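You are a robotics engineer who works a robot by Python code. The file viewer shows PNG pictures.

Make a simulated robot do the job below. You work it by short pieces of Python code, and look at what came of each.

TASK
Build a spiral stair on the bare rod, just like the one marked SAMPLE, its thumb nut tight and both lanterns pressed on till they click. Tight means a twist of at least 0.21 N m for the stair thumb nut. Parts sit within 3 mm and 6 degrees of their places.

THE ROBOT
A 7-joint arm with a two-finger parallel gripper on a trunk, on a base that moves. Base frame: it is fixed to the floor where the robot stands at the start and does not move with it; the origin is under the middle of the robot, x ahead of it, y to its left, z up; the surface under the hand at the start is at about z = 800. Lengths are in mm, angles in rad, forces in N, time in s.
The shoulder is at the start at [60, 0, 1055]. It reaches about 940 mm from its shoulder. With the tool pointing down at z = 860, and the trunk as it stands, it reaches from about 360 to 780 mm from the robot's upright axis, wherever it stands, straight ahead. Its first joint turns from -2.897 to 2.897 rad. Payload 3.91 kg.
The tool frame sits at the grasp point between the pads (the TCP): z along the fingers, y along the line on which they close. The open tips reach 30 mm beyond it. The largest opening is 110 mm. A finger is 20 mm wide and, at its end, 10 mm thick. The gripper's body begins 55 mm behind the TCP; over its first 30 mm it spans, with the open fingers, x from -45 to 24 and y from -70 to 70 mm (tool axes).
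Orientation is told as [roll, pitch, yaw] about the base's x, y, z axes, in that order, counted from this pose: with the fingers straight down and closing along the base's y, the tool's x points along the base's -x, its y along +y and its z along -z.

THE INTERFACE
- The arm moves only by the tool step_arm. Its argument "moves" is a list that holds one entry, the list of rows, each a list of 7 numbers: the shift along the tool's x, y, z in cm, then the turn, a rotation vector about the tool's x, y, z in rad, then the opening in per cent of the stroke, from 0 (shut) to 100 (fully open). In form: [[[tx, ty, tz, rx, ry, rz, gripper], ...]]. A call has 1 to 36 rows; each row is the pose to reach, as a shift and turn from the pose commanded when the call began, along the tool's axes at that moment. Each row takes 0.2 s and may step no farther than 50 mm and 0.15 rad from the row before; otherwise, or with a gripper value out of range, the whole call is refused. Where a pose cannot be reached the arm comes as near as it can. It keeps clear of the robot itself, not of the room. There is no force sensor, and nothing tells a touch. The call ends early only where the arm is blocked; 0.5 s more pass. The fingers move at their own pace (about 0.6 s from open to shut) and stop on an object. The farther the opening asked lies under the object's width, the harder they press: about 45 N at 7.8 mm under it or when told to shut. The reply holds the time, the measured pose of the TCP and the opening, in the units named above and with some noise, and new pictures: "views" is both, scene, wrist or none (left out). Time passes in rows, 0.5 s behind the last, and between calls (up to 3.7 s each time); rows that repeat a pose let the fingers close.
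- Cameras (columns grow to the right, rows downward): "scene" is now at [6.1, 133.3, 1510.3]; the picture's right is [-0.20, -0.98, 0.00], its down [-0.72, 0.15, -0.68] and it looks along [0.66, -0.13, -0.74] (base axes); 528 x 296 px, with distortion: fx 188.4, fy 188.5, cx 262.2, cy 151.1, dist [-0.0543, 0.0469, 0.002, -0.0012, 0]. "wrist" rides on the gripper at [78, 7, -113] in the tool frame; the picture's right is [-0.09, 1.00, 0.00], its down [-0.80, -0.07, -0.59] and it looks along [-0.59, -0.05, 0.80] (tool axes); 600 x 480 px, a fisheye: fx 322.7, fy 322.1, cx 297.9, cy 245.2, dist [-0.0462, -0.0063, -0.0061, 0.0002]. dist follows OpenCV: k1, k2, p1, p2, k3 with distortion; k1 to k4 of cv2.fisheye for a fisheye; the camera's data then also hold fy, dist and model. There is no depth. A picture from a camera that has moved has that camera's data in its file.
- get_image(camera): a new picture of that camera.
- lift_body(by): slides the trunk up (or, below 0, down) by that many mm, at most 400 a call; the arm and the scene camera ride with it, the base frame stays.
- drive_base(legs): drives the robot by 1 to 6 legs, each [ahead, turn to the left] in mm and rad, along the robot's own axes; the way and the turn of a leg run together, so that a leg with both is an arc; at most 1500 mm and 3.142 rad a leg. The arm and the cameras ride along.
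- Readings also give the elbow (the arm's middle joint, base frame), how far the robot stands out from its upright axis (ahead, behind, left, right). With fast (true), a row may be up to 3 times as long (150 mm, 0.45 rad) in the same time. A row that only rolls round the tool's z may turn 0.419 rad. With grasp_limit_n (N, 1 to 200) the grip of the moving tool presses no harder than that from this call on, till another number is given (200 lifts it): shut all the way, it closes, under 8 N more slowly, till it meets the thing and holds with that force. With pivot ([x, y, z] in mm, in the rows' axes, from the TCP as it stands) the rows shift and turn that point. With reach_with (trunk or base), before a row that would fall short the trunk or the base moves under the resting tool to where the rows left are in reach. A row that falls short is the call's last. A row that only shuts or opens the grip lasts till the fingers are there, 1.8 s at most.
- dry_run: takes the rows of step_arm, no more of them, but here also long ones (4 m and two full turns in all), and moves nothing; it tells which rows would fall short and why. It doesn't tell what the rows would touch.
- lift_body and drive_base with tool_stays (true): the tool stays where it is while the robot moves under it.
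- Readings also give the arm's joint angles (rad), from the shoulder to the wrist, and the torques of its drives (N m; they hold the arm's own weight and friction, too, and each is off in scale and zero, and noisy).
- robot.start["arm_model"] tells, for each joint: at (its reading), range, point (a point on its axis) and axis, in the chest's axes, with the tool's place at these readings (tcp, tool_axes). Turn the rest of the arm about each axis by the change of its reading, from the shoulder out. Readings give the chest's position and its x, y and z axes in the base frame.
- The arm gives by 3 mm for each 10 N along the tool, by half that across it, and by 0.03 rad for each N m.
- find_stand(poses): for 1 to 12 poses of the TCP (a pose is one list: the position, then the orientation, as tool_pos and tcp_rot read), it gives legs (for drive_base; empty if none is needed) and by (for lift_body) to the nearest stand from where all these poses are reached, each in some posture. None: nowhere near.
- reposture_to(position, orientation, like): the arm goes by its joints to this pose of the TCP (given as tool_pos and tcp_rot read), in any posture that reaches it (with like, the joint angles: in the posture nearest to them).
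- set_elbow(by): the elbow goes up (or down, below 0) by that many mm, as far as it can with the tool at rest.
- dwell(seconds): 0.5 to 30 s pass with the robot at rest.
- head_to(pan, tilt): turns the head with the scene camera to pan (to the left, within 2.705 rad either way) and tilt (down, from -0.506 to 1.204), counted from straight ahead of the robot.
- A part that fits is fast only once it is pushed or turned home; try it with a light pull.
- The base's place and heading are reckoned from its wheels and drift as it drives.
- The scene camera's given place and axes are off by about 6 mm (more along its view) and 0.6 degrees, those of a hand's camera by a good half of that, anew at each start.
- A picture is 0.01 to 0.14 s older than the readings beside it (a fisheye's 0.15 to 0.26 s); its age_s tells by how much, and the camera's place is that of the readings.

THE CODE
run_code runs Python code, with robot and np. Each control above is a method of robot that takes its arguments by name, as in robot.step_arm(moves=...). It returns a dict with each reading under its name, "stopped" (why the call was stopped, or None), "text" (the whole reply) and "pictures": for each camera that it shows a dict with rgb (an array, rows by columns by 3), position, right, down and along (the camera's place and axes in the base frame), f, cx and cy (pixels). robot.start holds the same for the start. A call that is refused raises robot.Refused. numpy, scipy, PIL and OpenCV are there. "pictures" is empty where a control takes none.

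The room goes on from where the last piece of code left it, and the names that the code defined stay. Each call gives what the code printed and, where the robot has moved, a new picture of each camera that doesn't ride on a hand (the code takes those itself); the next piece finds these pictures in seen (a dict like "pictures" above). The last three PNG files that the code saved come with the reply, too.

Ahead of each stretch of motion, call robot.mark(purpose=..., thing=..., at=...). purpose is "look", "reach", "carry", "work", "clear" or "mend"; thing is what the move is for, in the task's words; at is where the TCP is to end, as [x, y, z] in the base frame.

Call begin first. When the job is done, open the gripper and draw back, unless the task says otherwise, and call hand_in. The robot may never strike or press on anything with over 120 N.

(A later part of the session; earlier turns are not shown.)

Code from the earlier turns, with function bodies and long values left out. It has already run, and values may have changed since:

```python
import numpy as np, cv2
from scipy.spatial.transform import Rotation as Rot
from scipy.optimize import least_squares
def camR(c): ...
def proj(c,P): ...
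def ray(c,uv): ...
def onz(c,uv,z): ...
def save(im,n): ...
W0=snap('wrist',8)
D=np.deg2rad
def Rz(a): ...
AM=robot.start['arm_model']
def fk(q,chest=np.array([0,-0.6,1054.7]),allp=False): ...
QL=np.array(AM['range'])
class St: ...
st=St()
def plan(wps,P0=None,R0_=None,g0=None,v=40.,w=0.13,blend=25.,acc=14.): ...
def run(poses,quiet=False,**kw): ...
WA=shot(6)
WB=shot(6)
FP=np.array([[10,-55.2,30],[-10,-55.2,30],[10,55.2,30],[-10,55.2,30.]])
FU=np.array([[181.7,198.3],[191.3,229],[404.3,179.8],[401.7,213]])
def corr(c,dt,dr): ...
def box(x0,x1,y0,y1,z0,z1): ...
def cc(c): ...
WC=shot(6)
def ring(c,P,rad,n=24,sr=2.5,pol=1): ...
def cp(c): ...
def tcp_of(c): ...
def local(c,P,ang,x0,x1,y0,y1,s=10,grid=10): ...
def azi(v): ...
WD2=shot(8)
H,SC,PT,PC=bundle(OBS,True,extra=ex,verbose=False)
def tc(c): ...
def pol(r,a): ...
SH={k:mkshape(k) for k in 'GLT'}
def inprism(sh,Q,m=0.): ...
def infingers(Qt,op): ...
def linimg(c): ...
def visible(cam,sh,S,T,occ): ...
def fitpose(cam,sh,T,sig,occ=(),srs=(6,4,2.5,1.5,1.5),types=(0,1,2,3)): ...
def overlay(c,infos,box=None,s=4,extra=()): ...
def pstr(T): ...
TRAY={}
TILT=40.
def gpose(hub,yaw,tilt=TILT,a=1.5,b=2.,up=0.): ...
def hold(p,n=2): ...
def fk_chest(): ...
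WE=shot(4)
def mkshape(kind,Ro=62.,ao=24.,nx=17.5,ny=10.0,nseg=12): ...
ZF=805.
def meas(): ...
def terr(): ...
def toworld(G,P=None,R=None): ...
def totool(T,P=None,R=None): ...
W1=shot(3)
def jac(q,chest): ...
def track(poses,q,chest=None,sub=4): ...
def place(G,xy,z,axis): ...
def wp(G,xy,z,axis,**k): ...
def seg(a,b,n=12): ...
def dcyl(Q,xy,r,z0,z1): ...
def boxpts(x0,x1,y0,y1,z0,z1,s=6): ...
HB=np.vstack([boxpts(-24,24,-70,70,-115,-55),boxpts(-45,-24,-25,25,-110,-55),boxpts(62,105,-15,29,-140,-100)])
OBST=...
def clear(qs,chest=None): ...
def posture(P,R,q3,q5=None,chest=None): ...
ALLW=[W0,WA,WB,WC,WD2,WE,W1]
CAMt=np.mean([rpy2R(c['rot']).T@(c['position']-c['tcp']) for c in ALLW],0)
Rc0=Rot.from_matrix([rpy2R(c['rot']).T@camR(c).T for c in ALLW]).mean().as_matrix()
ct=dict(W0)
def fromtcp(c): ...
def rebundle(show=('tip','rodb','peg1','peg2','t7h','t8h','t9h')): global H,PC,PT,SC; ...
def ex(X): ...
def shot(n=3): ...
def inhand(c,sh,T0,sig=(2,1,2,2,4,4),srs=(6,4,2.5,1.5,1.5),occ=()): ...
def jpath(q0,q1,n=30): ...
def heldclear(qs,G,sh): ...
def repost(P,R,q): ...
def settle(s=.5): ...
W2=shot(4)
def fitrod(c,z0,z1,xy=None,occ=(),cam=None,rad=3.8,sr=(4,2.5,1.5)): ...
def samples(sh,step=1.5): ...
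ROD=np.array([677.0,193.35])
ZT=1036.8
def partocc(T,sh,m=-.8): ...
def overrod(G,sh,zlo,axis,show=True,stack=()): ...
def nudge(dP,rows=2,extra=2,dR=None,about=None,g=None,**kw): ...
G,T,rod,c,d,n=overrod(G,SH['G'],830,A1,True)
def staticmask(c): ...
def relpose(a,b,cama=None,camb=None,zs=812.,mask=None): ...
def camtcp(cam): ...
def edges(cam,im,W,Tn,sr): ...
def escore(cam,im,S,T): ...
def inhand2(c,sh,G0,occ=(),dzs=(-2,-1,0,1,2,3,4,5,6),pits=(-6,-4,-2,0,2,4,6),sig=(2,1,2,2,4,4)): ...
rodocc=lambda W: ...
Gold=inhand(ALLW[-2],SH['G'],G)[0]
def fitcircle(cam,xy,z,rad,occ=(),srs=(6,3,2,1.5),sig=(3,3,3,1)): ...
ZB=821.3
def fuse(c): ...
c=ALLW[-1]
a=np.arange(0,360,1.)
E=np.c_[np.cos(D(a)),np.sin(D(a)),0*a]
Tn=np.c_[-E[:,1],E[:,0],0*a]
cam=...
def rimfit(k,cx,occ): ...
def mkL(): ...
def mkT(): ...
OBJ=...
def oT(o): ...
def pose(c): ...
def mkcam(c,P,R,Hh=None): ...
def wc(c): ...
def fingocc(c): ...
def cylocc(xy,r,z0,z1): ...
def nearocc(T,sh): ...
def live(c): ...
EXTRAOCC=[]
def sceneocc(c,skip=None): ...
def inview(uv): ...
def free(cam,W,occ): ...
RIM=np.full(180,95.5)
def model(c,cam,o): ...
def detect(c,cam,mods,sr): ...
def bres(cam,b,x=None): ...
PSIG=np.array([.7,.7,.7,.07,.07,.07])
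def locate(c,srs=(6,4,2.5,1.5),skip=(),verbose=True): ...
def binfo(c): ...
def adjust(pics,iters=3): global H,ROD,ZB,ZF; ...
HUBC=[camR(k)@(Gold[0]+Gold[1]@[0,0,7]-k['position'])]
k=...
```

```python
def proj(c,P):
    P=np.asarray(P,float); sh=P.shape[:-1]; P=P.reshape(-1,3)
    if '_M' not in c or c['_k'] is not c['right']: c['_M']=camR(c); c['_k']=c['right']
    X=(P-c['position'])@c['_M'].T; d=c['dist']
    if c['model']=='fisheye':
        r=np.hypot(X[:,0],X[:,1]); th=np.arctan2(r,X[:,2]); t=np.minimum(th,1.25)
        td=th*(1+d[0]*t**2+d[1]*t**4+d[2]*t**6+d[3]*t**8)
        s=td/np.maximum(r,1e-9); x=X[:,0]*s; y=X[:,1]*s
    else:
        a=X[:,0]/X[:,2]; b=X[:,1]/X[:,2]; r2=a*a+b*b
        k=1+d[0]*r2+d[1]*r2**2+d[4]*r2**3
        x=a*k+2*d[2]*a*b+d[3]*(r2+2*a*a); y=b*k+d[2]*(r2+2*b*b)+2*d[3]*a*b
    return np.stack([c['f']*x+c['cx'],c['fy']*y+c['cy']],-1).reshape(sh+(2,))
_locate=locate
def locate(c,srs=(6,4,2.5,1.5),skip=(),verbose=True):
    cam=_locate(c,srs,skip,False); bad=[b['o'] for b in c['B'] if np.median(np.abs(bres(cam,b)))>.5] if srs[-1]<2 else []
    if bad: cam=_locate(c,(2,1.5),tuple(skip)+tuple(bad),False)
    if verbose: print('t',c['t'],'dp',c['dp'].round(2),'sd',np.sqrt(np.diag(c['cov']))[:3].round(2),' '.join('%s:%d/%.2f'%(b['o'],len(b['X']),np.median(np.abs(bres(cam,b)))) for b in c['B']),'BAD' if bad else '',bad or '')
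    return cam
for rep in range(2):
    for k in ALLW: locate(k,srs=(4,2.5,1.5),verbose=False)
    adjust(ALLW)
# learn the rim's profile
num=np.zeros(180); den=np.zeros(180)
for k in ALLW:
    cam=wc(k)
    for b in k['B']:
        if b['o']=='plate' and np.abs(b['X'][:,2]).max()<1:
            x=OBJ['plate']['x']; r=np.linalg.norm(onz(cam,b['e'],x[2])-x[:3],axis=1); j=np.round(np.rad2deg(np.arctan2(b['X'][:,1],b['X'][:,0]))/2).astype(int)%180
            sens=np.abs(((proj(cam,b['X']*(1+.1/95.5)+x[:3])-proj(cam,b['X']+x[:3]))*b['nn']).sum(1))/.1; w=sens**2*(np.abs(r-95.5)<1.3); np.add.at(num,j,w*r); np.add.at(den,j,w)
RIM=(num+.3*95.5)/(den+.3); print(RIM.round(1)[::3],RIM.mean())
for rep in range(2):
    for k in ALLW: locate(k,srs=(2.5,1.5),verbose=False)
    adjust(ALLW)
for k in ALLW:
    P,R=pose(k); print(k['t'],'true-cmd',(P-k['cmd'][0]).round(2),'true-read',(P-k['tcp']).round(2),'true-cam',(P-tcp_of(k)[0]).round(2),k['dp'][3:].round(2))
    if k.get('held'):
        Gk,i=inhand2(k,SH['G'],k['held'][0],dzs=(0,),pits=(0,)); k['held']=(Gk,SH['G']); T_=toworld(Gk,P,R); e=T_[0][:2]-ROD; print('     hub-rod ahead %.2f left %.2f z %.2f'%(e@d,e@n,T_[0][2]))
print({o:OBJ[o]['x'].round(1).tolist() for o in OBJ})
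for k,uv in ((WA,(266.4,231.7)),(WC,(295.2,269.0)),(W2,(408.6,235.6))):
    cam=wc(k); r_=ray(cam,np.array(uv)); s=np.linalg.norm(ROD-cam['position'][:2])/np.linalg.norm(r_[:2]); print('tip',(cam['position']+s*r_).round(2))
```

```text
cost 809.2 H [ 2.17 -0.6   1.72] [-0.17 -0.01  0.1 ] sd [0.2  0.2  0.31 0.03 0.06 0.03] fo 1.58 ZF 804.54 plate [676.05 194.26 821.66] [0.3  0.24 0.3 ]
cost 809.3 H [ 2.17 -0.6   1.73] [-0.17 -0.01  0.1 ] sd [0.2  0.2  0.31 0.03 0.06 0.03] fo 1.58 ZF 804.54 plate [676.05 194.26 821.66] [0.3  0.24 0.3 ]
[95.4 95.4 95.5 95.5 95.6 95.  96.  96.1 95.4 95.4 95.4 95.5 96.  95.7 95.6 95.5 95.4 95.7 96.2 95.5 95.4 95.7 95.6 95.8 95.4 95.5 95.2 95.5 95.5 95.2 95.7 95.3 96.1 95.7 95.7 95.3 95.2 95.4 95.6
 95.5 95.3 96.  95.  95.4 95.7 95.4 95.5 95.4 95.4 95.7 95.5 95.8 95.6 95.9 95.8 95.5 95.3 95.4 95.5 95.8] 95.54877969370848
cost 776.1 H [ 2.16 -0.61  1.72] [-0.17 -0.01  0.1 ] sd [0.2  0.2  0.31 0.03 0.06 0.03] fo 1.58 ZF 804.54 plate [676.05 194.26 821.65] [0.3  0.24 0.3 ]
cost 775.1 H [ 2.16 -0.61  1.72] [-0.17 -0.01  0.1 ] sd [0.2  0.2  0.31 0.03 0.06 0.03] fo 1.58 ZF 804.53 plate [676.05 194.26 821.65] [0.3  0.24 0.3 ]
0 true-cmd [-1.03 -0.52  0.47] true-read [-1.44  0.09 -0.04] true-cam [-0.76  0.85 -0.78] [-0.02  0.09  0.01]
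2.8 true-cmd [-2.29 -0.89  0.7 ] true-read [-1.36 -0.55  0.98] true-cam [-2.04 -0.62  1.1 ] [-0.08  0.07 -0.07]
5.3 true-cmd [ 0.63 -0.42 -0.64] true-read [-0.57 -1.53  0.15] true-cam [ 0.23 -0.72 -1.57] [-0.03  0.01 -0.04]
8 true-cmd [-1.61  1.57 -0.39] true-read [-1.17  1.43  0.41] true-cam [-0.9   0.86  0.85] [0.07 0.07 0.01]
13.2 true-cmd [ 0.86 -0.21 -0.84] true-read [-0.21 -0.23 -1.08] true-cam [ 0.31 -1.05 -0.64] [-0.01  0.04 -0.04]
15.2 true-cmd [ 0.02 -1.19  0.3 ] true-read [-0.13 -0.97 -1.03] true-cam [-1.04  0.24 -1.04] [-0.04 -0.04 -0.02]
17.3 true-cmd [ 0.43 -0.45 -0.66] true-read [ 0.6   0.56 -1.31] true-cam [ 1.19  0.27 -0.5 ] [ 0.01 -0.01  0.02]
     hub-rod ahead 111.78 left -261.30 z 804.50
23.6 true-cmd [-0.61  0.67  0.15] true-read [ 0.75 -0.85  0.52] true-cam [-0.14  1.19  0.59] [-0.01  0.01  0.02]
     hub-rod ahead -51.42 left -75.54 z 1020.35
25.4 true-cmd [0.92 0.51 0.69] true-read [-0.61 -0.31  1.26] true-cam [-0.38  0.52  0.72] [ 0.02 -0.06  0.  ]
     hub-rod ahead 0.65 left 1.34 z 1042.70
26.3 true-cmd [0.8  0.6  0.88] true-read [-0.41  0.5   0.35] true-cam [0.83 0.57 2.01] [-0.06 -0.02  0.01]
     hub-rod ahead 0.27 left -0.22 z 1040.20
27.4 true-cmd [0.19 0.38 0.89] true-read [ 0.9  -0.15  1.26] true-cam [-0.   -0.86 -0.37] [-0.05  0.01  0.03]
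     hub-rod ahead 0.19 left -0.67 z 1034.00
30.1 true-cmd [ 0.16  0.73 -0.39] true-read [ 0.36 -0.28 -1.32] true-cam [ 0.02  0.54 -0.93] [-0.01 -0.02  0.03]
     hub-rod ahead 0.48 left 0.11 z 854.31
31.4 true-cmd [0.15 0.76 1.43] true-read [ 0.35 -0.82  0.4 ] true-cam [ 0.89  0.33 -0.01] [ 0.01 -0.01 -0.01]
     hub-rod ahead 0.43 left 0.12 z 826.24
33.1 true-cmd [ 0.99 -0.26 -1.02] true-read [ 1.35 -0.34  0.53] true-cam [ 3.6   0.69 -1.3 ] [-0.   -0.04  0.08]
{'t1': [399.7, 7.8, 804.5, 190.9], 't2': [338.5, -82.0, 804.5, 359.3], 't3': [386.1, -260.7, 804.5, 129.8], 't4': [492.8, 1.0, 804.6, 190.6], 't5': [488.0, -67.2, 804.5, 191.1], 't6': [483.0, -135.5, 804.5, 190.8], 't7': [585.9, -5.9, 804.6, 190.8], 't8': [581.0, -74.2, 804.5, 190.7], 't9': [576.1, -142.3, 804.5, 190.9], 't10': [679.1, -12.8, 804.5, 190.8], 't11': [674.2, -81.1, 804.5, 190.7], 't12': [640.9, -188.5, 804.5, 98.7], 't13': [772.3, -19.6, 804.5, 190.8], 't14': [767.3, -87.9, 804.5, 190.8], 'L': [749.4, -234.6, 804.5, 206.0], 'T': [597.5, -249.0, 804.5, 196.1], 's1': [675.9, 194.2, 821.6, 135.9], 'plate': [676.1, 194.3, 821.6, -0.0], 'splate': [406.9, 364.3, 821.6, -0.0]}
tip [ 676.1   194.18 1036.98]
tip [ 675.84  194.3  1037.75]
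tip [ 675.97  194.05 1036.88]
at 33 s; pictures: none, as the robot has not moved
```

```python
ZT=1037.0
AX={k:135.8+30*(k-1)+(15 if k==6 else 30 if k>6 else 0)+(5 if k==16 else 0) for k in range(1,17)}
OBST['rod']=[(ROD,4,800,1037)]
def boxfing(op): return np.vstack([boxpts(-10,10,s*op/2+(0 if s>0 else -11),s*op/2+(11 if s>0 else 0),0,30,4) for s in (-1,1)]+[boxpts(-10,10,s*op/2+(0 if s>0 else -16),s*op/2+(16 if s>0 else 0),-55,0,5) for s in (-1,1)])
def stackobs():
    out=[(ROD,96,800,ZB)]
    for o in OBJ:
        if 'lev' in OBJ[o]:
            x=OBJ[o]['x']; out+=[(ROD,16,x[2],x[2]+12)]+([(ROD+pol(42,x[3]),27,x[2],x[2]+18)] if OBJ[o]['sh']!='L' else [(ROD+pol(58,x[3]+s),30,x[2],x[2]+18) for s in (-22,0,22)])
    return out+STX
STX=[]
def check(p,G=None,sh=None,q0=None,label=''):
    t=track(p,st.last['joint angles'] if q0 is None else q0); cl=clear(t); so=stackobs(); m={}
    for k,(P,R,g) in enumerate(p):
        parts={'fing':boxfing(max(g*1.1,31 if G is not None else 0))@R.T+P,'body':HB@R.T+P}
        if G is not None: parts['held']=(np.vstack([np.c_[sh['poly'],np.full(len(sh['poly']),z)] for z in (0,12)])@G[1].T+G[0])@R.T+P
        for n_,Q in parts.items():
            for on,ob in (('rod',OBST['rod']),('stack',so),('post',OBST['post']),('sample',OBST['sample']),('tray',[((550,-160),330,800,823)])):
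                if not ob: continue
                dd=min(dcyl(Q,*c).min() for c in ob); m.setdefault(n_+'-'+on,[]).append(round(float(dd)))
    lim=np.minimum(t[:,:7]-QL[:,0],QL[:,1]-t[:,:7]).min(0)
    print(label,len(p),'rows; end q',t[-1,:7].round(2),'max step %.2f'%np.abs(np.diff(t[:,:7],axis=0)).max() if len(p)>1 else '','ik err %.1f'%t[:,7].max(),'limit margin %.2f (j%d)'%(lim.min(),lim.argmin()+1),{k:v for k,v in cl.items() if k.split('-')[0]!='hand' or k=='hand-wall'})
    for k,v in m.items():
        if min(v)<25: print('    ',k,v if len(v)<26 else [min(x,99) for x in v])
    return t[-1,:7]
def graspspec(o,typ='A',delta=6.,tilt=TILT,b=3.):
    T=oT(o); yaw=OBJ[o]['x'][3]+(180 if typ=='A' else 0)+delta; a=-.5 if typ=='A' else 1.5
    P,R=gpose(T[0],yaw,tilt,a,b); return dict(o=o,yaw=yaw,tilt=tilt,a=a,b=b,P=P,R=R,G=totool(T,P,R),sh=SH[OBJ[o]['sh']])
def carrypath(gs,k,P0=None,R0_=None,G=None,via=None):
    G=gs['G'] if G is None else G; P0=st.P if P0 is None else P0; R0_=st.R if R0_ is None else R0_
    T0=toworld(G,P0,R0_); a0=azi(T0[1][:,0]); da=(AX[k]-a0+180)%360-180; dv=T0[0][:2]-ROD; u=dv/np.linalg.norm(dv)
    w=[dict(P=P0+[0,0,45],b=35)]+(via or [])+[wp(G,ROD+u*75,ZT+22,a0+.9*da,b=60),wp(G,ROD,ZT+17,AX[k],b=10),wp(G,ROD,ZT+5,AX[k],v=9)]
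    return hold(plan(w,P0=P0,R0_=R0_,g0=0.))
def pw(xy,z,yaw,tilt=TILT,**k):
    P,R=gpose(np.r_[xy,z],yaw,tilt,0,0); return dict(P=P,R=R,**k)
gs=graspspec('t9')
p1=hold(plan([pw((612,205),885,-36,b=30),pw((580,60),900,-12,b=80),dict(P=gs['P']+[0,0,45],R=gs['R'],b=25),dict(P=gs['P']+[0,0,17],v=16)]))
q=check(p1,label='reach')
p2=carrypath(gs,2,gs['P'],gs['R']); q=check(p2,gs['G'],gs['sh'],q,'carry')
p3=plan([wp(gs['G'],ROD,ZB+12,AX[2])],P0=p2[-1][0],R0_=p2[-1][1],g0=0.); q=check(p3,None,None,q,'down')
```

```text
reach 17 rows; end q [-0.42  1.15 -1.13  2.12  2.09  1.3  -2.15] max step 0.41 ik err 0.0 limit margin 0.29 (j4) {'arm-sample': (22, 1), 'wrist-sample': (44, 2), 'wrist-post': (49, 14)}
     fing-rod [22, 27, 34, 44, 70, 102, 135, 168, 202, 236, 271, 299, 310, 311, 311, 311, 311]
     fing-stack [23, 34, 46, 54, 72, 75, 86, 105, 130, 157, 187, 213, 221, 220, 219, 219, 219]
     fing-tray [47, 53, 62, 67, 71, 72, 70, 65, 56, 48, 39, 32, 23, 8, 2, 2, 2]
     body-post [406, 400, 381, 342, 301, 258, 216, 175, 137, 103, 78, 46, 33, 23, 19, 19, 19]
carry 18 rows; end q [-1.27  1.11 -1.58  1.66  1.31  0.87 -0.32] max step 0.22 ik err 0.0 limit margin 0.40 (j4) {'wrist-post': (40, 0)}
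     fing-rod [316, 316, 304, 273, 242, 211, 181, 150, 119, 89, 62, 34, 22, 21, 18, 14, 14, 14]
     fing-tray [-9, 11, 39, 62, 86, 109, 133, 156, 180, 203, 225, 236, 236, 235, 229, 223, 223, 223]
     body-post [15, 25, 47, 83, 123, 165, 208, 245, 284, 323, 362, 397, 423, 438, 438, 435, 435, 435]
     held-rod [331, 331, 318, 288, 257, 226, 195, 164, 133, 102, 71, 41, 19, 19, 16, 13, 13, 13]
     held-tray [-11, 8, 36, 59, 83, 106, 130, 153, 177, 200, 222, 233, 233, 232, 226, 220, 220, 220]
down 9 rows; end q [-1.21  1.33 -1.26  1.77  1.78  0.59 -0.6 ] max step 0.09 ik err 0.0 limit margin 0.73 (j2) {'arm-sample': (-28, 8), 'wrist-rod': (44, 8)}
     fing-rod [2, -4, -4, -4, -4, -4, -4, -4, -4]
     fing-stack [200, 183, 155, 120, 84, 49, 22, 9, 3]
     body-rod [84, 71, 50, 22, 8, 8, 8, 8, 8]
at 33 s; pictures: none, as the robot has not moved
```

```python
AXS=np.array([np.array(a)/np.linalg.norm(a) for a in AM['axis']]); PTS=np.array(AM['point']); AT=np.array(AM['at']); TCP0=np.array(AM['tcp']); TAX=np.array(AM['tool_axes']).T
U_,_,V_=np.linalg.svd(TAX); TAX=U_@V_
KS=np.array([[[0,-a[2],a[1]],[a[2],0,-a[0]],[-a[1],a[0],0]] for a in AXS]); KS2=KS@KS; I3=np.eye(3); I6=np.eye(6)
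def jac(q,chest):
    dq=q-AT; Ri=I3+np.sin(dq)[:,None,None]*KS+(1-np.cos(dq))[:,None,None]*KS2; R=I3; t=chest; ps=np.empty((7,3)); ax=np.empty((7,3))
    for i in range(7):
        ps[i]=R@PTS[i]+t; ax[i]=R@AXS[i]; R=R@Ri[i]; t=ps[i]-R@PTS[i]
    P=R@TCP0+t; d=P-ps
    return P,R@TAX,np.array([ax[:,1]*d[:,2]-ax[:,2]*d[:,1],ax[:,2]*d[:,0]-ax[:,0]*d[:,2],ax[:,0]*d[:,1]-ax[:,1]*d[:,0],300*ax[:,0],300*ax[:,1],300*ax[:,2]])
def lg(R): return cv2.Rodrigues(R)[0].ravel()
def ep(v): return cv2.Rodrigues(np.asarray(v,float))[0]
def track(poses,q,chest=None,sub=3):
    chest=fk_chest() if chest is None else chest; q=np.array(q,float); out=[]; Pp,Rp,_=jac(q,chest)
    for P,R,_ in poses:
        v=lg(Rp.T@R)
        for f in (np.arange(sub)+1)/sub:
            Pt=Pp+f*(P-Pp); Rt=Rp@ep(f*v)
            for it in range(2):
                p,r,J=jac(q,chest); e=np.concatenate([Pt-p,300*lg(Rt@r.T)])
                for _ in range(2):
                    dq=J.T@np.linalg.solve(J@J.T+25*I6,e); bad=(q+dq<QL[:,0])|(q+dq>QL[:,1])
                    if not bad.any(): break
                    J[:,bad]=0
                q=np.clip(q+dq,QL[:,0],QL[:,1])
        Pp,Rp=P,R; out.append(np.append(q,np.linalg.norm(e)))
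    return np.array(out)
import time
for up in (0,100):
    ch=fk_chest()+[0,0,up]; q0=np.array(st.last['joint angles'])
    if up:
        q0=track([(st.P-[0,0,z],st.R,0) for z in np.linspace(10,up,10)],q0)[-1,:7]; print('after lift',q0.round(2))
    for dl in (6,-6):
      gs=graspspec('t9',delta=dl)
      for y1,t1,y2,t2 in ((-36,40,-12,40),(-38,45,-25,55),(-38,50,-20,62),(-30,30,0,15)):
        t0=time.time()
        p1=hold(plan([pw((612,205),885,y1,t1,b=30),pw((580,60),900,y2,t2,b=80),dict(P=gs['P']+[0,0,45],R=gs['R'],b=25),dict(P=gs['P']+[0,0,17],v=16)]))
        ta=track(p1,q0,ch); p2=carrypath(gs,2,gs['P'],gs['R']); tb_=track(p2,ta[-1,:7],ch)
        p3=plan([wp(gs['G'],ROD,ZB+12,AX[2])],P0=p2[-1][0],R0_=p2[-1][1],g0=0.); tcc=track(p3,tb_[-1,:7],ch)
        print(up,dl,(y1,t1,y2,t2),ta[-1,:7].round(2),tb_[-1,:7].round(2),tcc[-1,:7].round(2),np.abs(np.diff(np.vstack([ta,tb_,tcc])[:,:7],axis=0)).max().round(2),clear(tcc[-1:],ch).get('arm-sample'))
```

```text
0 6 (-36, 40, -12, 40) [-0.42  1.16 -1.14  2.12  2.1   1.3  -2.14] [-1.27  1.12 -1.59  1.66  1.32  0.87 -0.32] [-1.21  1.33 -1.26  1.77  1.78  0.6  -0.59] 0.42 (-29, 0)
0 6 (-38, 45, -25, 55) [-0.55  1.6  -1.47  2.12  2.32  1.71 -1.85] [-1.19  1.49 -1.96  1.66  1.69  1.29 -0.35] [-1.26  1.79 -1.68  1.77  2.01  1.06 -0.39] 0.64 (-42, 0)
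0 6 (-38, 50, -20, 62) [-0.04  0.78 -0.59  2.12 -1.18 -0.83  0.73] [-1.23  0.86 -1.31  1.66 -2.18 -0.62  2.99] [-0.91  0.93 -0.67  1.77 -1.75 -0.07  2.53] 0.85 (42, 0)
0 6 (-30, 30, 0, 15) [ 0.84  0.74  0.46  2.12  2.18  0.25 -3.  ] [-0.61  0.47 -0.25  1.66  2.61 -0.48 -2.17] [-0.84  0.88 -0.57  1.77  2.55 -0.02 -1.83] 0.25 (50, 0)
0 -6 (-36, 40, -12, 40) [-0.51  1.15 -1.15  2.17  2.2   1.18 -1.99] [-1.27  1.17 -1.61  1.58  1.15  0.91  0.03] [-1.24  1.39 -1.3   1.69  1.48  0.59 -0.09] 0.41 (-48, 0)
0 -6 (-38, 45, -25, 55) [-0.59  1.4  -1.33  2.17  2.27  1.39 -1.82] [-1.24  1.35 -1.8   1.58  1.37  1.1  -0.04] [-1.27  1.61 -1.53  1.69  1.68  0.84 -0.09] 0.49 (-60, 0)
0 -6 (-38, 50, -20, 62) [ 0.1   0.69 -0.34  2.17 -0.91 -0.59  0.6 ] [-0.74  0.53 -0.38  1.58 -0.52  0.62  1.17] [-0.86  0.91 -0.56  1.69 -0.59  0.21  1.5 ] 0.61 (35, 0)
0 -6 (-30, 30, 0, 15) [ 0.46  0.66  0.08  2.17  2.43  0.41 -2.89] [-0.9   0.58 -0.63  1.58  2.86 -0.58 -2.15] [-0.92  0.94 -0.64  1.69  2.86 -0.19 -1.91] 0.25 (28, 0)
after lift [-0.81  1.07 -0.36  1.54  2.36 -0.51 -1.12]
100 6 (-36, 40, -12, 40) [-0.49  1.62 -1.2   2.04  2.45  1.54 -2.  ] [-1.27  1.34 -1.56  1.75  1.62  0.86 -0.44] [-1.22  1.63 -1.28  1.71  2.05  0.67 -0.58] 0.36 (-35, 0)
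100 6 (-38, 45, -25, 55) [-0.59  2.03 -1.48  2.04  2.73  1.78 -1.62] [-1.19  1.75 -1.94  1.75  1.93  1.3  -0.34] [-1.26  2.05 -1.68  1.71  2.21  1.05 -0.27] 0.32 (-25, 0)
100 6 (-38, 50, -20, 62) [-0.6   2.06 -1.49  2.04  2.75  1.79 -1.59] [-1.19  1.76 -1.96  1.75  1.94  1.32 -0.33] [-1.26  2.06 -1.69  1.71  2.21  1.06 -0.26] 0.4 (-24, 0)
100 6 (-30, 30, 0, 15) [ 0.15  0.98 -0.35  2.04  2.19  0.8  -2.69] [-0.81  0.66 -0.53  1.75  2.83 -0.22 -2.24] [-0.87  1.13 -0.61  1.71  2.86  0.12 -1.99] 0.24 (47, 0)
100 -6 (-36, 40, -12, 40) [-0.57  1.6  -1.18  2.1   2.51  1.38 -1.85] [-1.27  1.33 -1.53  1.67  1.37  0.81 -0.05] [-1.22  1.59 -1.25  1.63  1.7   0.55 -0.12] 0.36 (-40, 0)
100 -6 (-38, 45, -25, 55) [-0.68  1.98 -1.41  2.1   2.7   1.6  -1.49] [-1.22  1.68 -1.88  1.67  1.7   1.2  -0.07] [-1.27  1.98 -1.64  1.63  1.95  0.96  0.03] 0.34 (-46, 0)
100 -6 (-38, 50, -20, 62) [-0.69  2.06 -1.46  2.1   2.74  1.64 -1.41] [-1.2   1.74 -1.95  1.67  1.75  1.26 -0.06] [-1.26  2.04 -1.71  1.63  2.    1.02  0.06] 0.42 (-41, 0)
100 -6 (-30, 30, 0, 15) [-0.04  1.02 -0.49  2.1   2.41  0.84 -2.56] [-0.91  0.73 -0.64  1.67  2.86 -0.37 -2.04] [-0.92  1.17 -0.65  1.63  2.86 -0.07 -1.77] 0.28 (30, 0)
at 33 s; pictures: none, as the robot has not moved
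```

```python
from scipy.optimize import minimize
def plan(wps,P0=None,R0_=None,g0=None,v=40.,w=0.13,blend=25.,acc=14.):
    P0=st.P if P0 is None else P0; Rs=[st.R if R0_ is None else R0_]; Ps=[np.array(P0,float)]; gs=[st.g if g0 is None else g0]; vs=[]; bs=[0]
    for k in wps:
        Ps.append(np.array(k.get('P',Ps[-1]),float)); Rs.append(k.get('R',Rs[-1])); gs.append(k.get('g',gs[-1])); vs.append(k.get('v',v)); bs.append(k.get('b',blend))
    n=len(vs); rv=[Rot.from_matrix(Rs[i].T@Rs[i+1]).as_rotvec() for i in range(n)]
    L=[max(np.linalg.norm(Ps[i+1]-Ps[i]),np.linalg.norm(rv[i])*v/wps[i].get('w',w),1e-3) for i in range(n)]
    S=np.r_[0,np.cumsum(L)]; N=max(int(S[-1]/0.5),40)+1; s=np.linspace(0,S[-1],N); ds=s[1]
    def ramp(x,b): return np.where(x<=-b,0,np.where(x>=b,x,(x+b)**2/(4*max(b,1e-9))))
    def frac(i,s):
        b0=0 if i==0 else min(bs[i],L[i]/2,L[i-1]/2); b1=0 if i==n-1 else min(bs[i+1],L[i]/2,L[i+1]/2)
        return (ramp(s-S[i],b0)-ramp(s-S[i+1],b1))/L[i]
    v2=np.array(vs)[np.clip(np.searchsorted(S,s,side='right')-1,0,n-1)].astype(float)**2; v2[0]=0; v2[-1]=0
    v2=np.minimum.accumulate(v2-2*acc*s)+2*acc*s; v2=np.minimum.accumulate((v2+2*acc*s)[::-1])[::-1]-2*acc*s; vm=np.sqrt(np.clip(v2,0,None))
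    T=np.r_[0,np.cumsum(2*ds/(vm[1:]+vm[:-1]))]; m=int(np.ceil(T[-1])); ss=np.interp(np.arange(1,m+1)/m*T[-1],T,s)
    F=np.array([frac(i,ss) for i in range(n)]).T; dP=np.diff(Ps,axis=0); dg=np.diff(gs); out=[]
    for f in F:
        R=Rs[0]
        for i in range(n):
            if f[i]>0: R=R@ep(f[i]*rv[i])
        out.append((Ps[0]+f@dP,R,float(np.clip(gs[0]+f@dg,0,100))))
    return out
def pcost(t):
    q=t[:,:7]; lim=np.minimum(q-QL[:,0],QL[:,1]-q); lim[:,3]+=.15
    return 30*np.sum(np.clip(.3-lim,0,None)**2)+30*np.sum(np.clip(np.abs(np.diff(q,axis=0))-.22,0,None)**2)+.1*t[:,7].max()
gs=graspspec('t9',delta=-6); q0=np.array(st.last['joint angles'])
p2=carrypath(gs,2,gs['P'],gs['R']); p3=plan([wp(gs['G'],ROD,ZB+12,AX[2])],P0=p2[-1][0],R0_=p2[-1][1],g0=0.)
def mk(x): return plan([pw((615,208),895,-38+x[0],40+x[1],b=30),pw((590,110),930,-30+x[2],40+x[3],b=60),pw((578,-30),915,-8+x[4],40+x[5],b=60),dict(P=gs['P']+[0,0,45],R=gs['R'],b=25),dict(P=gs['P']+[0,0,17],v=16)])
def cost(x):
    ta=track(mk(x),q0,sub=2); q=ta[-1]
    return 6*(q[2]-.3)**2+1.5*(q[4]-.3)**2+pcost(ta)+np.sum((x/60)**2)+np.sum(np.clip(np.abs(x[:2])-10,0,None)**2)
rng=np.random.default_rng(0); res=[]
for s in range(5):
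    x0=np.array([0,8,-8,22,0,18])+rng.normal(0,5,6)*(s>0); r=minimize(cost,x0,method='Nelder-Mead',options=dict(maxfev=250,initial_simplex=np.vstack([x0,x0+6*np.eye(6)]))); res.append((r.fun,r.x))
    ta=track(mk(r.x),q0); tb_=track(p2,ta[-1,:7]); tcc=track(p3,tb_[-1,:7]); print(round(r.fun,2),r.x.round(),ta[-1,:7].round(2),tb_[-1,:7].round(2),tcc[-1,:7].round(2),clear(tcc[-1:]).get('arm-sample'))
```

```text
1.59 [ -0.  -9.  -4.  35.  10. -18.] [ 0.86  0.74  0.55  2.17 -0.1  -0.29 -0.53] [-1.22  0.88 -1.27  1.58  0.65  0.66  0.31] [-1.08  1.09 -0.92  1.69  0.86  0.25  0.25] (2, 0)
1.64 [ -7.   4.  -4.  37.   8. -17.] [ 0.84  0.74  0.53  2.17 -0.14 -0.29 -0.48] [-1.22  0.86 -1.25  1.58  0.62  0.64  0.34] [-1.07  1.08 -0.91  1.69  0.81  0.24  0.29] (4, 0)
1.57 [ -7.  -2.  -3.  37.   9. -18.] [ 0.85  0.74  0.54  2.17 -0.12 -0.29 -0.5 ] [-1.22  0.87 -1.25  1.58  0.63  0.65  0.33] [-1.08  1.08 -0.91  1.69  0.82  0.25  0.28] (3, 0)
1.91 [  8.   5.  -2.  42.  18. -27.] [ 0.9   0.76  0.6   2.17  0.02 -0.29 -0.67] [-1.24  0.93 -1.33  1.58  0.76  0.69  0.25] [-1.11  1.12 -0.98  1.69  0.99  0.29  0.15] (-4, 0)
1.68 [  9.   7.  -3.  37.   8. -19.] [ 0.84  0.74  0.53  2.17 -0.14 -0.29 -0.48] [-1.22  0.86 -1.25  1.58  0.61  0.64  0.34] [-1.07  1.07 -0.91  1.69  0.81  0.24  0.29] (4, 0)
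at 33 s; pictures: none, as the robot has not moved
```

```python
SAMP=np.array([[*o[0],o[1],o[2],o[3]] for o in OBST['sample']])
def armclear(q):
    P,R,J=fk(q[:7],fk_chest(),True); Q=np.vstack([seg(J[1],J[3],5),seg(J[3],J[5],14)])
    dr=np.hypot(Q[:,0,None]-SAMP[:,0],Q[:,1,None]-SAMP[:,1])-SAMP[:,2]; dz=Q[:,2,None]-SAMP[:,4]
    return np.hypot(np.maximum(dr,0),np.maximum(dz,0)).min()-65
for dl in (6,0,-6):
    gs=graspspec('t9',delta=dl)
    p2=carrypath(gs,2,gs['P'],gs['R']); p3=plan([wp(gs['G'],ROD,ZB+12,AX[2])],P0=p2[-1][0],R0_=p2[-1][1],g0=0.)
    def mk(x): return plan([pw((620,205),890,-34+x[0],38+x[1],b=30),pw((588,50),905,-8+x[2],40+x[3],b=90),dict(P=gs['P']+[0,0,45],R=gs['R'],b=25),dict(P=gs['P']+[0,0,17],v=16)])
    def cost(x,show=False):
        ta=track(mk(x),q0,sub=2); tb_=track(p2[::2],ta[-1,:7],sub=3); tcc=track(p3[::2],tb_[-1,:7],sub=3); ac=min(armclear(q) for q in (*ta[:6],tcc[-1]))
        if show: print(dl,x.round(),ta[-1,:7].round(2),tb_[-1,:7].round(2),tcc[-1,:7].round(2),round(ac))
        return pcost(ta)+pcost(tb_[-1:])+pcost(tcc[-1:])+np.sum((x/30)**2)+(np.clip(50-ac,0,None)/15)**2+np.clip(-ta[-1,2]-.2,0,None)**2*3
    x0=np.array([3,-5,5,-15.]); r=minimize(cost,x0,method='Nelder-Mead',options=dict(maxfev=120,initial_simplex=np.vstack([x0,x0+6*np.eye(4)]))); print(round(r.fun,2)); cost(r.x,True)
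    p1=hold(mk(r.x)); q=check(p1,label='reach')
    if dl==0: keep=(gs,p1)
```

```text
1.87
6 [ -5.  -6.   9. -11.] [ 0.28  0.69 -0.2   2.12  1.95  0.6  -2.55] [-0.    0.52  0.58  1.66  2.03 -0.71 -1.79] [-0.19  0.82  0.32  1.77  1.39 -0.54 -1.08] 32
reach 18 rows; end q [ 0.28  0.69 -0.2   2.12  1.95  0.6  -2.55] max step 0.14 ik err 0.4 limit margin 0.38 (j4) {'arm-sample': (32, 0), 'wrist-post': (49, 15)}
     fing-rod [21, 23, 25, 31, 50, 74, 101, 130, 162, 196, 232, 268, 298, 310, 311, 311, 311, 311]
     fing-tray [48, 58, 68, 71, 74, 76, 77, 75, 69, 61, 51, 41, 33, 23, 8, 2, 2, 2]
     body-post [406, 400, 382, 352, 319, 285, 251, 218, 183, 148, 115, 77, 46, 33, 23, 19, 19, 19]
1.89
0 [ -6.  -8.   8. -11.] [ 0.23  0.68 -0.23  2.15  2.11  0.58 -2.57] [-0.5   0.48 -0.08  1.62  2.41 -0.6  -1.93] [-0.78  0.87 -0.46  1.73  2.13 -0.16 -1.36] 32
reach 18 rows; end q [ 0.23  0.68 -0.23  2.15  2.11  0.58 -2.58] max step 0.15 ik err 0.4 limit margin 0.36 (j5) {'arm-sample': (32, 0), 'wrist-post': (53, 17)}
     fing-rod [21, 22, 25, 28, 47, 71, 98, 127, 160, 194, 230, 267, 297, 309, 311, 311, 311, 311]
     fing-stack [24, 36, 50, 54, 65, 77, 80, 88, 104, 126, 153, 183, 211, 220, 220, 219, 219, 219]
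     fing-tray [47, 56, 67, 71, 73, 76, 77, 75, 70, 62, 52, 42, 33, 23, 9, 2, 2, 2]
2.0
-6 [ -5.  -6.   8. -11.] [ 0.05  0.7  -0.4   2.17  2.22  0.62 -2.5 ] [-0.7   0.52 -0.32  1.58  2.57 -0.63 -1.94] [-0.84  0.9  -0.53  1.69  2.47 -0.22 -1.57] 32
reach 18 rows; end q [ 0.06  0.7  -0.39  2.17  2.22  0.62 -2.51] max step 0.14 ik err 0.4 limit margin 0.37 (j4) {'arm-sample': (32, 0), 'wrist-post': (58, 17)}
     fing-rod [21, 22, 25, 30, 50, 75, 102, 132, 164, 198, 234, 270, 299, 310, 311, 311, 311, 311]
     fing-stack [24, 38, 51, 55, 68, 78, 80, 90, 107, 129, 156, 186, 212, 221, 220, 219, 219, 219]
     fing-tray [48, 57, 68, 71, 74, 76, 77, 74, 69, 61, 51, 41, 33, 23, 8, 2, 2, 2]
at 33 s; pictures: none, as the robot has not moved
```

```python
def look(G=None,sh=None,n=3,free_=True,wide=False,verbose=True,skip=()):
    c=shot(n); c['free']=free_
    if G is not None:
        if wide: G,i=inhand2(c,sh,G,dzs=(-1,0,1,2,3,4,5),pits=(-4,-2,0,2,4))
        else: G,i=inhand(c,sh,G,srs=(5,3,2,1.5))
        if i['inl']<.75 and not wide: G,i=inhand2(c,sh,G)
        c['held']=(G,sh); c['hi']=i
        if verbose: print('in hand',G[0].round(2),'moved',i['x'].round(2),'fit',i['mad'],i['inl'])
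    locate(c,verbose=verbose,skip=skip); return c
def moveto(P,R,c,**k):
    """command that brings the true tool to P,R, given the true pose in picture c"""
    Pt,Rt=pose(c); return dict(P=c['cmd'][0]+(P-Pt),R=R@Rt.T@c['cmd'][1],**k)
def do_grasp(gs,force=20,show=False):
    c=look(); o=gs['o']; T,i=fitpose(wc(c),gs['sh'],oT(o),[1,1,.3,.05,.05,1],sceneocc(c,o),srs=(3,2,1.5)); print(o,'seen',pstr(T),'map',OBJ[o]['x'].round(2),i['mad'],i['inl'],'true-cmd',(pose(c)[0]-st.P).round(2))
    if show: save(overlay(c,binfo(c),box=(0,0,600,310),s=2),'g.png')
    assert i['inl']>.7 and np.linalg.norm(T[0]-oT(o)[0])<3
    P,R=gpose(T[0],gs['yaw'],gs['tilt'],gs['a'],gs['b']); P=P+gs.get('shift',0)
    p=hold(plan([moveto(P,R,c)],v=11),1); OBJ[o]['t1']=st.last['t']+.1
    r=run(p+[(p[-1][0],p[-1][1],0.)],grasp_limit_n=force,quiet=True); print('opening',r['opening'])
    G=totool(T,P,R); c=shot(2); G,i=inhand(c,gs['sh'],G,sig=(2,2,1,1,2,6),srs=(8,5,3,2,1.5)); c['held']=(G,gs['sh']); print('in hand',G[0].round(2),'moved',i['x'].round(2),'fit',i['mad'],i['inl'])
    if show or i['inl']<.75: save(overlay(c,[i],box=(150,60,450,300),s=3),'h.png')
    assert i['inl']>.7
    return G
gs,p1=keep
robot.mark(purpose='reach',thing='second tread (beige)',at=gs['P'].tolist())
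run(p1); G=do_grasp(gs,show=True)
p2=carrypath(gs,2,G=G); q=check(p2,G,gs['sh'],None,'carry'); p3=plan([wp(G,ROD,ZB+12,AX[2])],P0=p2[-1][0],R0_=p2[-1][1],g0=0.); q=check(p3,None,None,q,'down')
```

```text
t 36.8 pos [ 565.8 -145.1  854.6] err [ 0.6 -0.7  0.7] rot err [-0.33  0.06 -0.  ] open 44.6 stopped None
   q [0.23, 0.679, -0.225, 2.15, 2.11, 0.571, -2.583] tau [-0.69, -12.49, -1.81, -3.57, 0.22, 0.76, -0.04] chest [-0.4, -0.0, 1055.2]
t 36.8 dp [ 0.48 -1.24 -1.31  0.    0.    0.09] sd [0.06 0.04 0.05] t4:50/0.16 t5:79/0.14 t6:41/0.08 t7:243/0.13 t9:201/0.22 t10:212/0.16 t11:88/0.16 t12:125/0.20 t13:53/0.26 t14:159/0.25 L:211/0.16 T:306/0.29 s1:186/0.28 plate:100/0.08 plate:50/0.13  
t9 seen P [ 576.45 -142.36  804.34] axis 190.79 up [-0.06 -0.01] map [ 576.09 -142.33  804.53  190.92] 0.18 1.0 true-cmd [ 0.66 -1.65 -1.06]
opening 30.6
in hand [12.32  0.1  32.89] moved [-0.58 -0.1  -0.71  0.14  0.1   0.34] fit 0.18 1.0
carry 18 rows; end q [-0.51  0.48 -0.08  1.62  2.42 -0.61 -1.93] max step 0.13 ik err 0.4 limit margin 0.38 (j4) {'wrist-post': (45, 0)}
     fing-rod [315, 315, 302, 272, 242, 211, 181, 151, 119, 90, 62, 35, 22, 22, 19, 14, 14, 14]
     fing-tray [-8, 12, 39, 63, 86, 110, 133, 157, 180, 204, 226, 237, 236, 235, 229, 223, 223, 223]
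     held-rod [329, 329, 317, 287, 256, 225, 195, 164, 133, 102, 71, 41, 19, 19, 16, 13, 13, 13]
     held-tray [-11, 8, 35, 59, 82, 106, 129, 153, 176, 200, 222, 233, 233, 232, 226, 220, 220, 220]
down 9 rows; end q [-0.78  0.87 -0.46  1.73  2.15 -0.16 -1.38] max step 0.10 ik err 0.2 limit margin 0.45 (j5) {'arm-sample': (49, 8), 'wrist-rod': (44, 5)}
     fing-rod [3, -4, -4, -4, -4, -4, -4, -4, -4]
     fing-stack [201, 184, 156, 120, 85, 50, 23, 9, 4]
     body-rod [85, 72, 50, 23, 8, 8, 8, 8, 8]
at 39 s; pictures: scene, g.png, h.png
```

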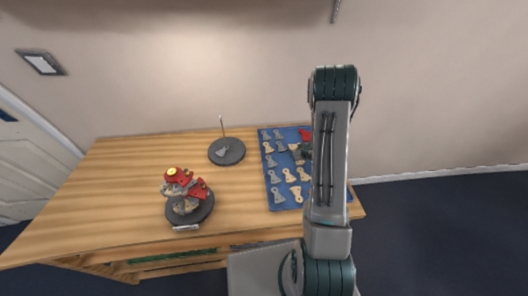

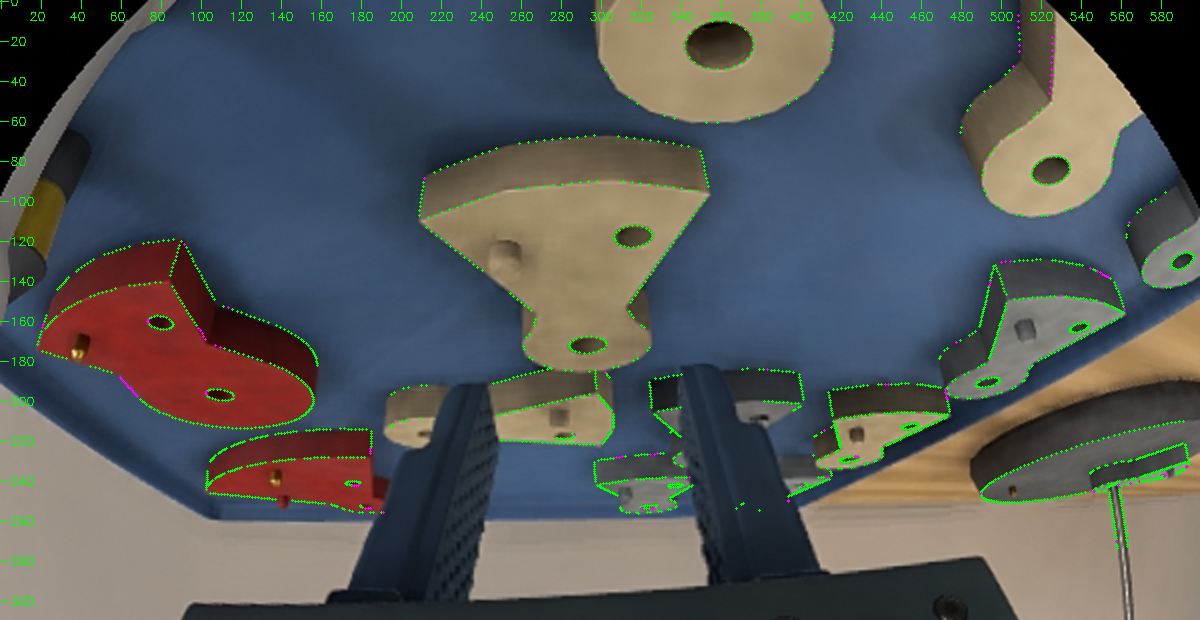

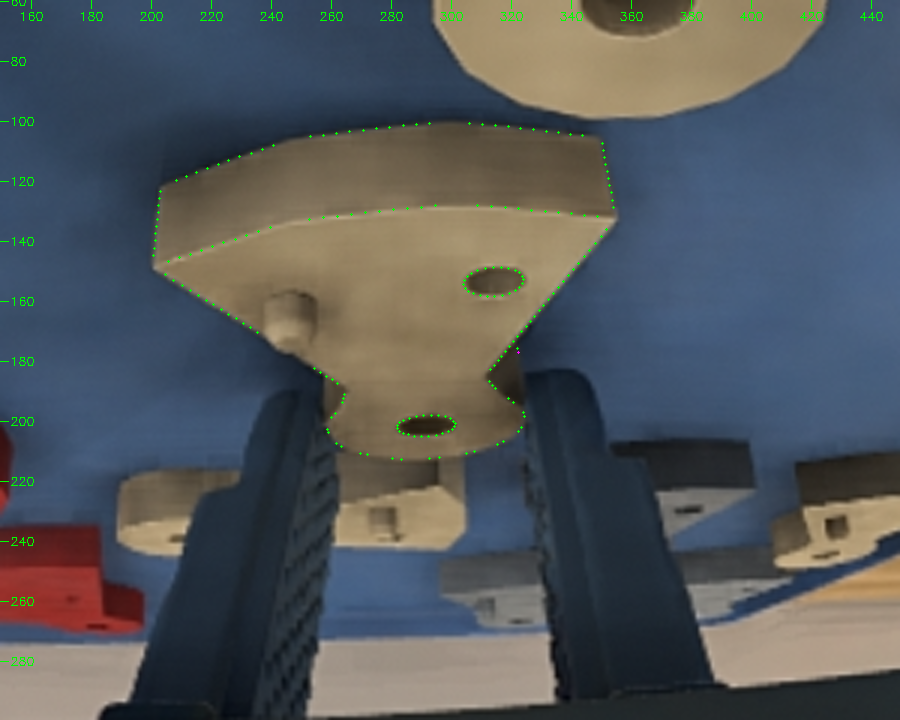

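```python
def hubstate(c,verbose=True):
    G=c['held'][0]; P,R=pose(c); T=toworld(G,P,R); f=-R[:2,0]/np.linalg.norm(R[:2,0]); n=np.array([-f[1],f[0]]); e=T[0][:2]-ROD
    r=T[0]-P; J=np.c_[np.eye(3),-np.array([[0,-r[2],r[1]],[r[2],0,-r[0]],[-r[1],r[0],0]])*np.pi/180]; C=(J@c['cov']@J.T)[:2,:2]
    if verbose: print('hub: ahead %.2f (sd %.2f) left %.2f (sd %.2f) z %.2f (tip %+.1f) axis %.2f up %s true-cmd %s'%(e@f,np.sqrt(f@C@f),e@n,np.sqrt(n@C@n),T[0][2],T[0][2]-ZT,azi(T[1][:,0])%360,np.rad2deg(T[1][:2,2]).round(2),(P-c['cmd'][0]).round(2)))
    return T,f,n
robot.mark(purpose='carry',thing='second tread (beige)',at=place(G,ROD,ZB+12,AX[2])[0].tolist())
run(p2); c=look(G,gs['sh'],4); G=c['held'][0]; T,f,n=hubstate(c)
save(overlay(c,binfo(c)+[c['hi']],box=(0,0,600,310),s=2),'a.png')
```

```text
t 42.9 pos [ 664.6  197.4 1074.7] err [-0.2  0.4 -0.5] rot err [0.11 0.11 0.22] open 30.6 stopped None
   q [-0.515, 0.476, -0.094, 1.621, 2.438, -0.6, -1.948] tau [0.19, -12.64, -0.62, -6.68, -0.25, 0.48, -0.1] chest [-0.3, -0.0, 1055.1]
in hand [12.39  0.05 32.72] moved [ 0.16  0.05  0.09  0.1   0.14 -0.15] fit 0.19 0.98
t 42.9 dp [ 1.32 -0.    0.52 -0.   -0.13  0.02] sd [0.34 0.12 0.28] t7:28/0.09 t10:178/0.14 t11:178/0.14 t12:196/0.12 t13:195/0.16 t14:202/0.15 L:255/0.14 T:47/0.12 plate:61/0.10 plate:136/0.18  
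hub: ahead 0.87 (sd 0.33) left 0.38 (sd 0.09) z 1042.57 (tip +5.6) axis 165.85 up [-0.13  0.03] true-cmd [1.08 0.06 0.47]
at 43 s; pictures: scene, a.png
```

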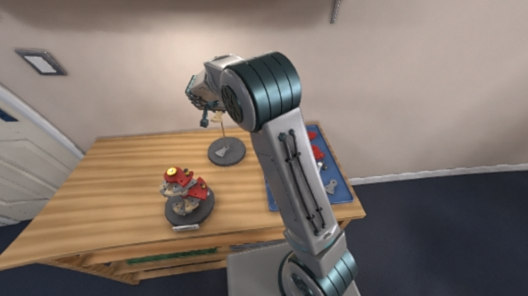

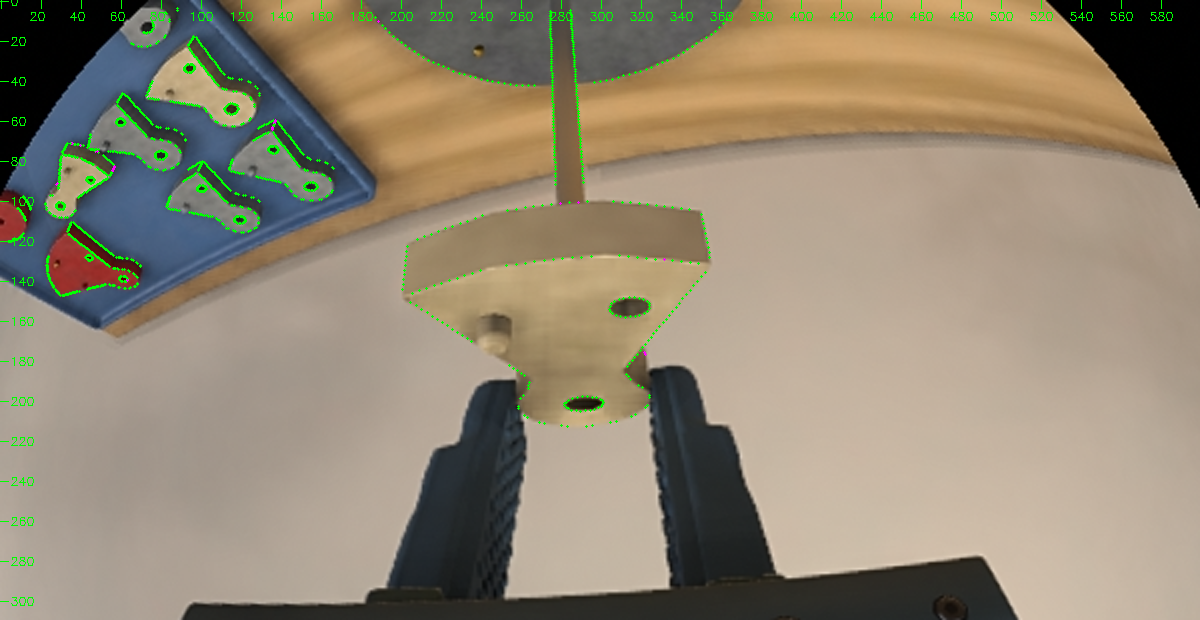

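```python
def engage(c,z,bias=(0.,0.),rows=4):
    T,f,n=hubstate(c,False); e=np.r_[ROD+bias[0]*f+bias[1]*n-T[0][:2],0]; dz=z-T[0][2]
    fr=[(1,.28),(1,.55),(1,.8),(1,1)] if rows==4 else [(1,(k+1)/rows) for k in range(rows)]
    return run(hold([(st.P+a_*e+[0,0,b_*dz],st.R,st.g) for a_,b_ in fr],1))
engage(c,ZT-4.5,(.1,0))
c=look(G,gs['sh'],4); G=c['held'][0]; T,f,n=hubstate(c)
```

```text
t 44.2 pos [ 664.   197.  1065.6] err [0.1 0.2 0.5] rot err [0.07 0.12 0.3 ] open 30.6 stopped None
   q [-0.52, 0.485, -0.099, 1.635, 2.421, -0.581, -1.925] tau [-0.18, -12.61, -1.07, -6.7, -0.3, 0.48, -0.02] chest [-0.3, 0.1, 1055.1]
in hand [12.41  0.03 32.7 ] moved [ 0.03  0.02  0.   -0.05  0.01 -0.04] fit 0.19 0.96
t 44.2 dp [0.84 0.57 0.93 0.02 0.01 0.02] sd [0.34 0.12 0.27] t7:34/0.16 t10:178/0.11 t11:178/0.13 t12:198/0.14 t13:195/0.14 t14:204/0.14 L:255/0.11 T:46/0.11 plate:66/0.09 plate:138/0.16  
hub: ahead -0.43 (sd 0.32) left 0.12 (sd 0.09) z 1033.54 (tip -3.5) axis 165.83 up [-0.03  0.03] true-cmd [0.7  0.34 1.53]
at 44 s; pictures: scene
```

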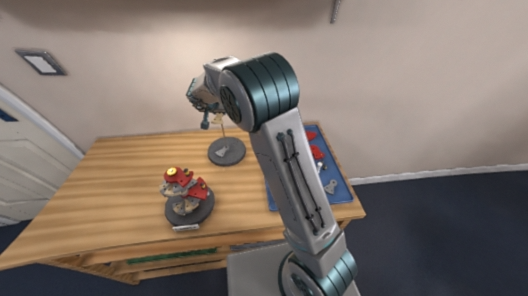

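```python
engage(c,ZT-15,(-.1,0),rows=3)
c=look(G,gs['sh'],4); G=c['held'][0]; T,f,n=hubstate(c)
save(overlay(c,[c['hi']],box=(230,150,350,250),s=8),'a.png')
```

```text
t 45.2 pos [ 665.4  196.3 1053.3] err [ 1.2 -0.3 -0.2] rot err [0.07 0.12 0.3 ] open 30.6 stopped None
   q [-0.525, 0.501, -0.108, 1.646, 2.403, -0.56, -1.897] tau [-0.68, -13.09, -1.59, -6.32, -0.32, 0.52, -0.05] chest [-0.5, -0.0, 1055.1]
in hand [12.35 -0.01 32.81] moved [-0.11  0.04 -0.05  0.19 -0.01 -0.02] fit 0.25 0.95
t 45.2 dp [ 0.86  0.93  1.3  -0.02  0.01  0.01] sd [0.33 0.12 0.25] t7:36/0.16 t10:178/0.09 t11:178/0.15 t12:195/0.13 t13:195/0.13 t14:203/0.14 L:262/0.13 T:40/0.13 plate:71/0.09 plate:137/0.18  
hub: ahead 0.35 (sd 0.32) left 0.46 (sd 0.09) z 1021.94 (tip -15.1) axis 165.81 up [0.1 0.2] true-cmd [1.19 0.73 1.53]
at 45 s; pictures: scene, a.png
```

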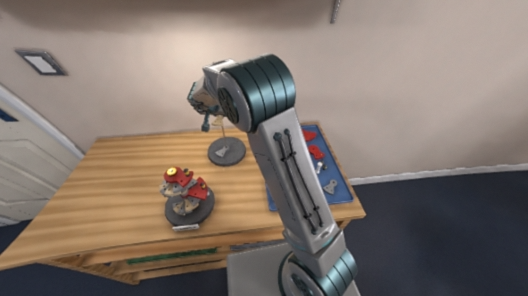

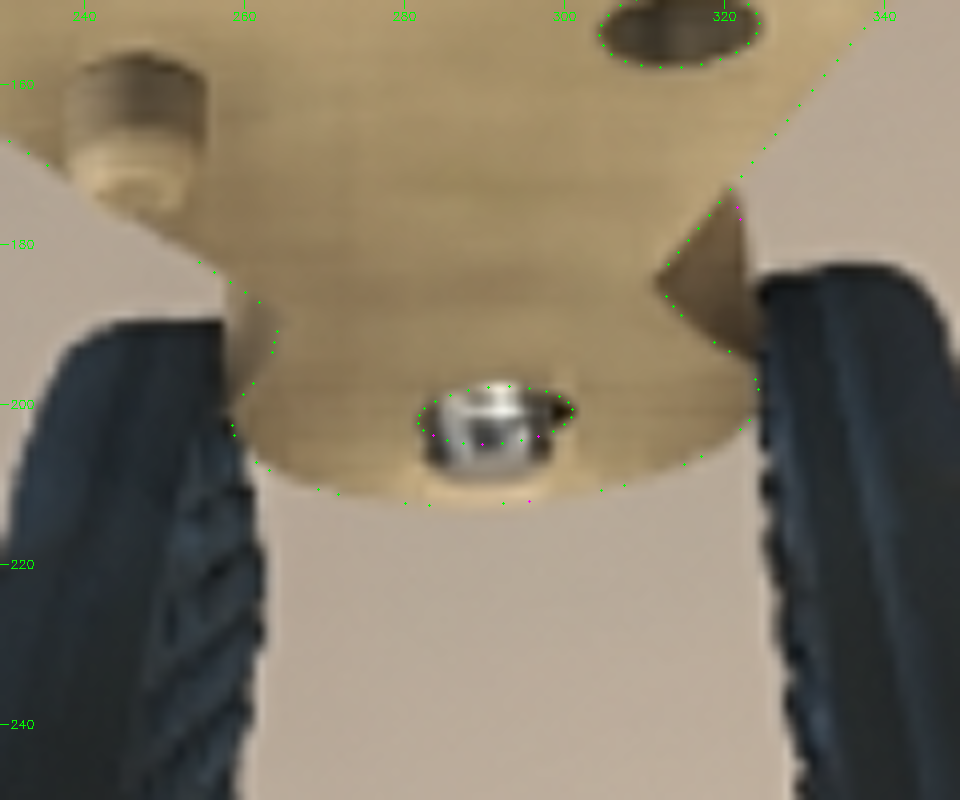

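```python
engage(c,ZT-29,(0,-.1),rows=4)
c=look(G,gs['sh'],4); G=c['held'][0]; T,f,n=hubstate(c)
save(overlay(c,[c['hi']],box=(230,150,350,270),s=7),'a.png')
```

```text
t 46.6 pos [ 664.9  195.4 1039. ] err [ 1.2 -0.8 -0.6] rot err [0.24 0.07 0.33] open 30.6 stopped None
   q [-0.534, 0.517, -0.122, 1.669, 2.374, -0.525, -1.857] tau [0.28, -12.78, -1.44, -6.35, -0.22, 0.02, -0.13] chest [-0.3, 0.2, 1055.1]
in hand [12.46  0.07 32.62] moved [ 0.21 -0.09  0.07 -0.22 -0.12  0.07] fit 0.22 0.93
t 46.6 dp [ 0.37  0.07  1.36 -0.02  0.02 -0.01] sd [0.32 0.12 0.23] t7:45/0.19 t10:178/0.07 t11:178/0.11 t12:193/0.12 t13:199/0.12 t14:204/0.17 L:271/0.11 T:20/0.12 plate:78/0.09 plate:138/0.16  
hub: ahead -0.45 (sd 0.31) left -0.59 (sd 0.09) z 1007.77 (tip -29.2) axis 165.95 up [ 0.07 -0.14] true-cmd [0.75 0.17 1.22]
at 47 s; pictures: scene, a.png
```

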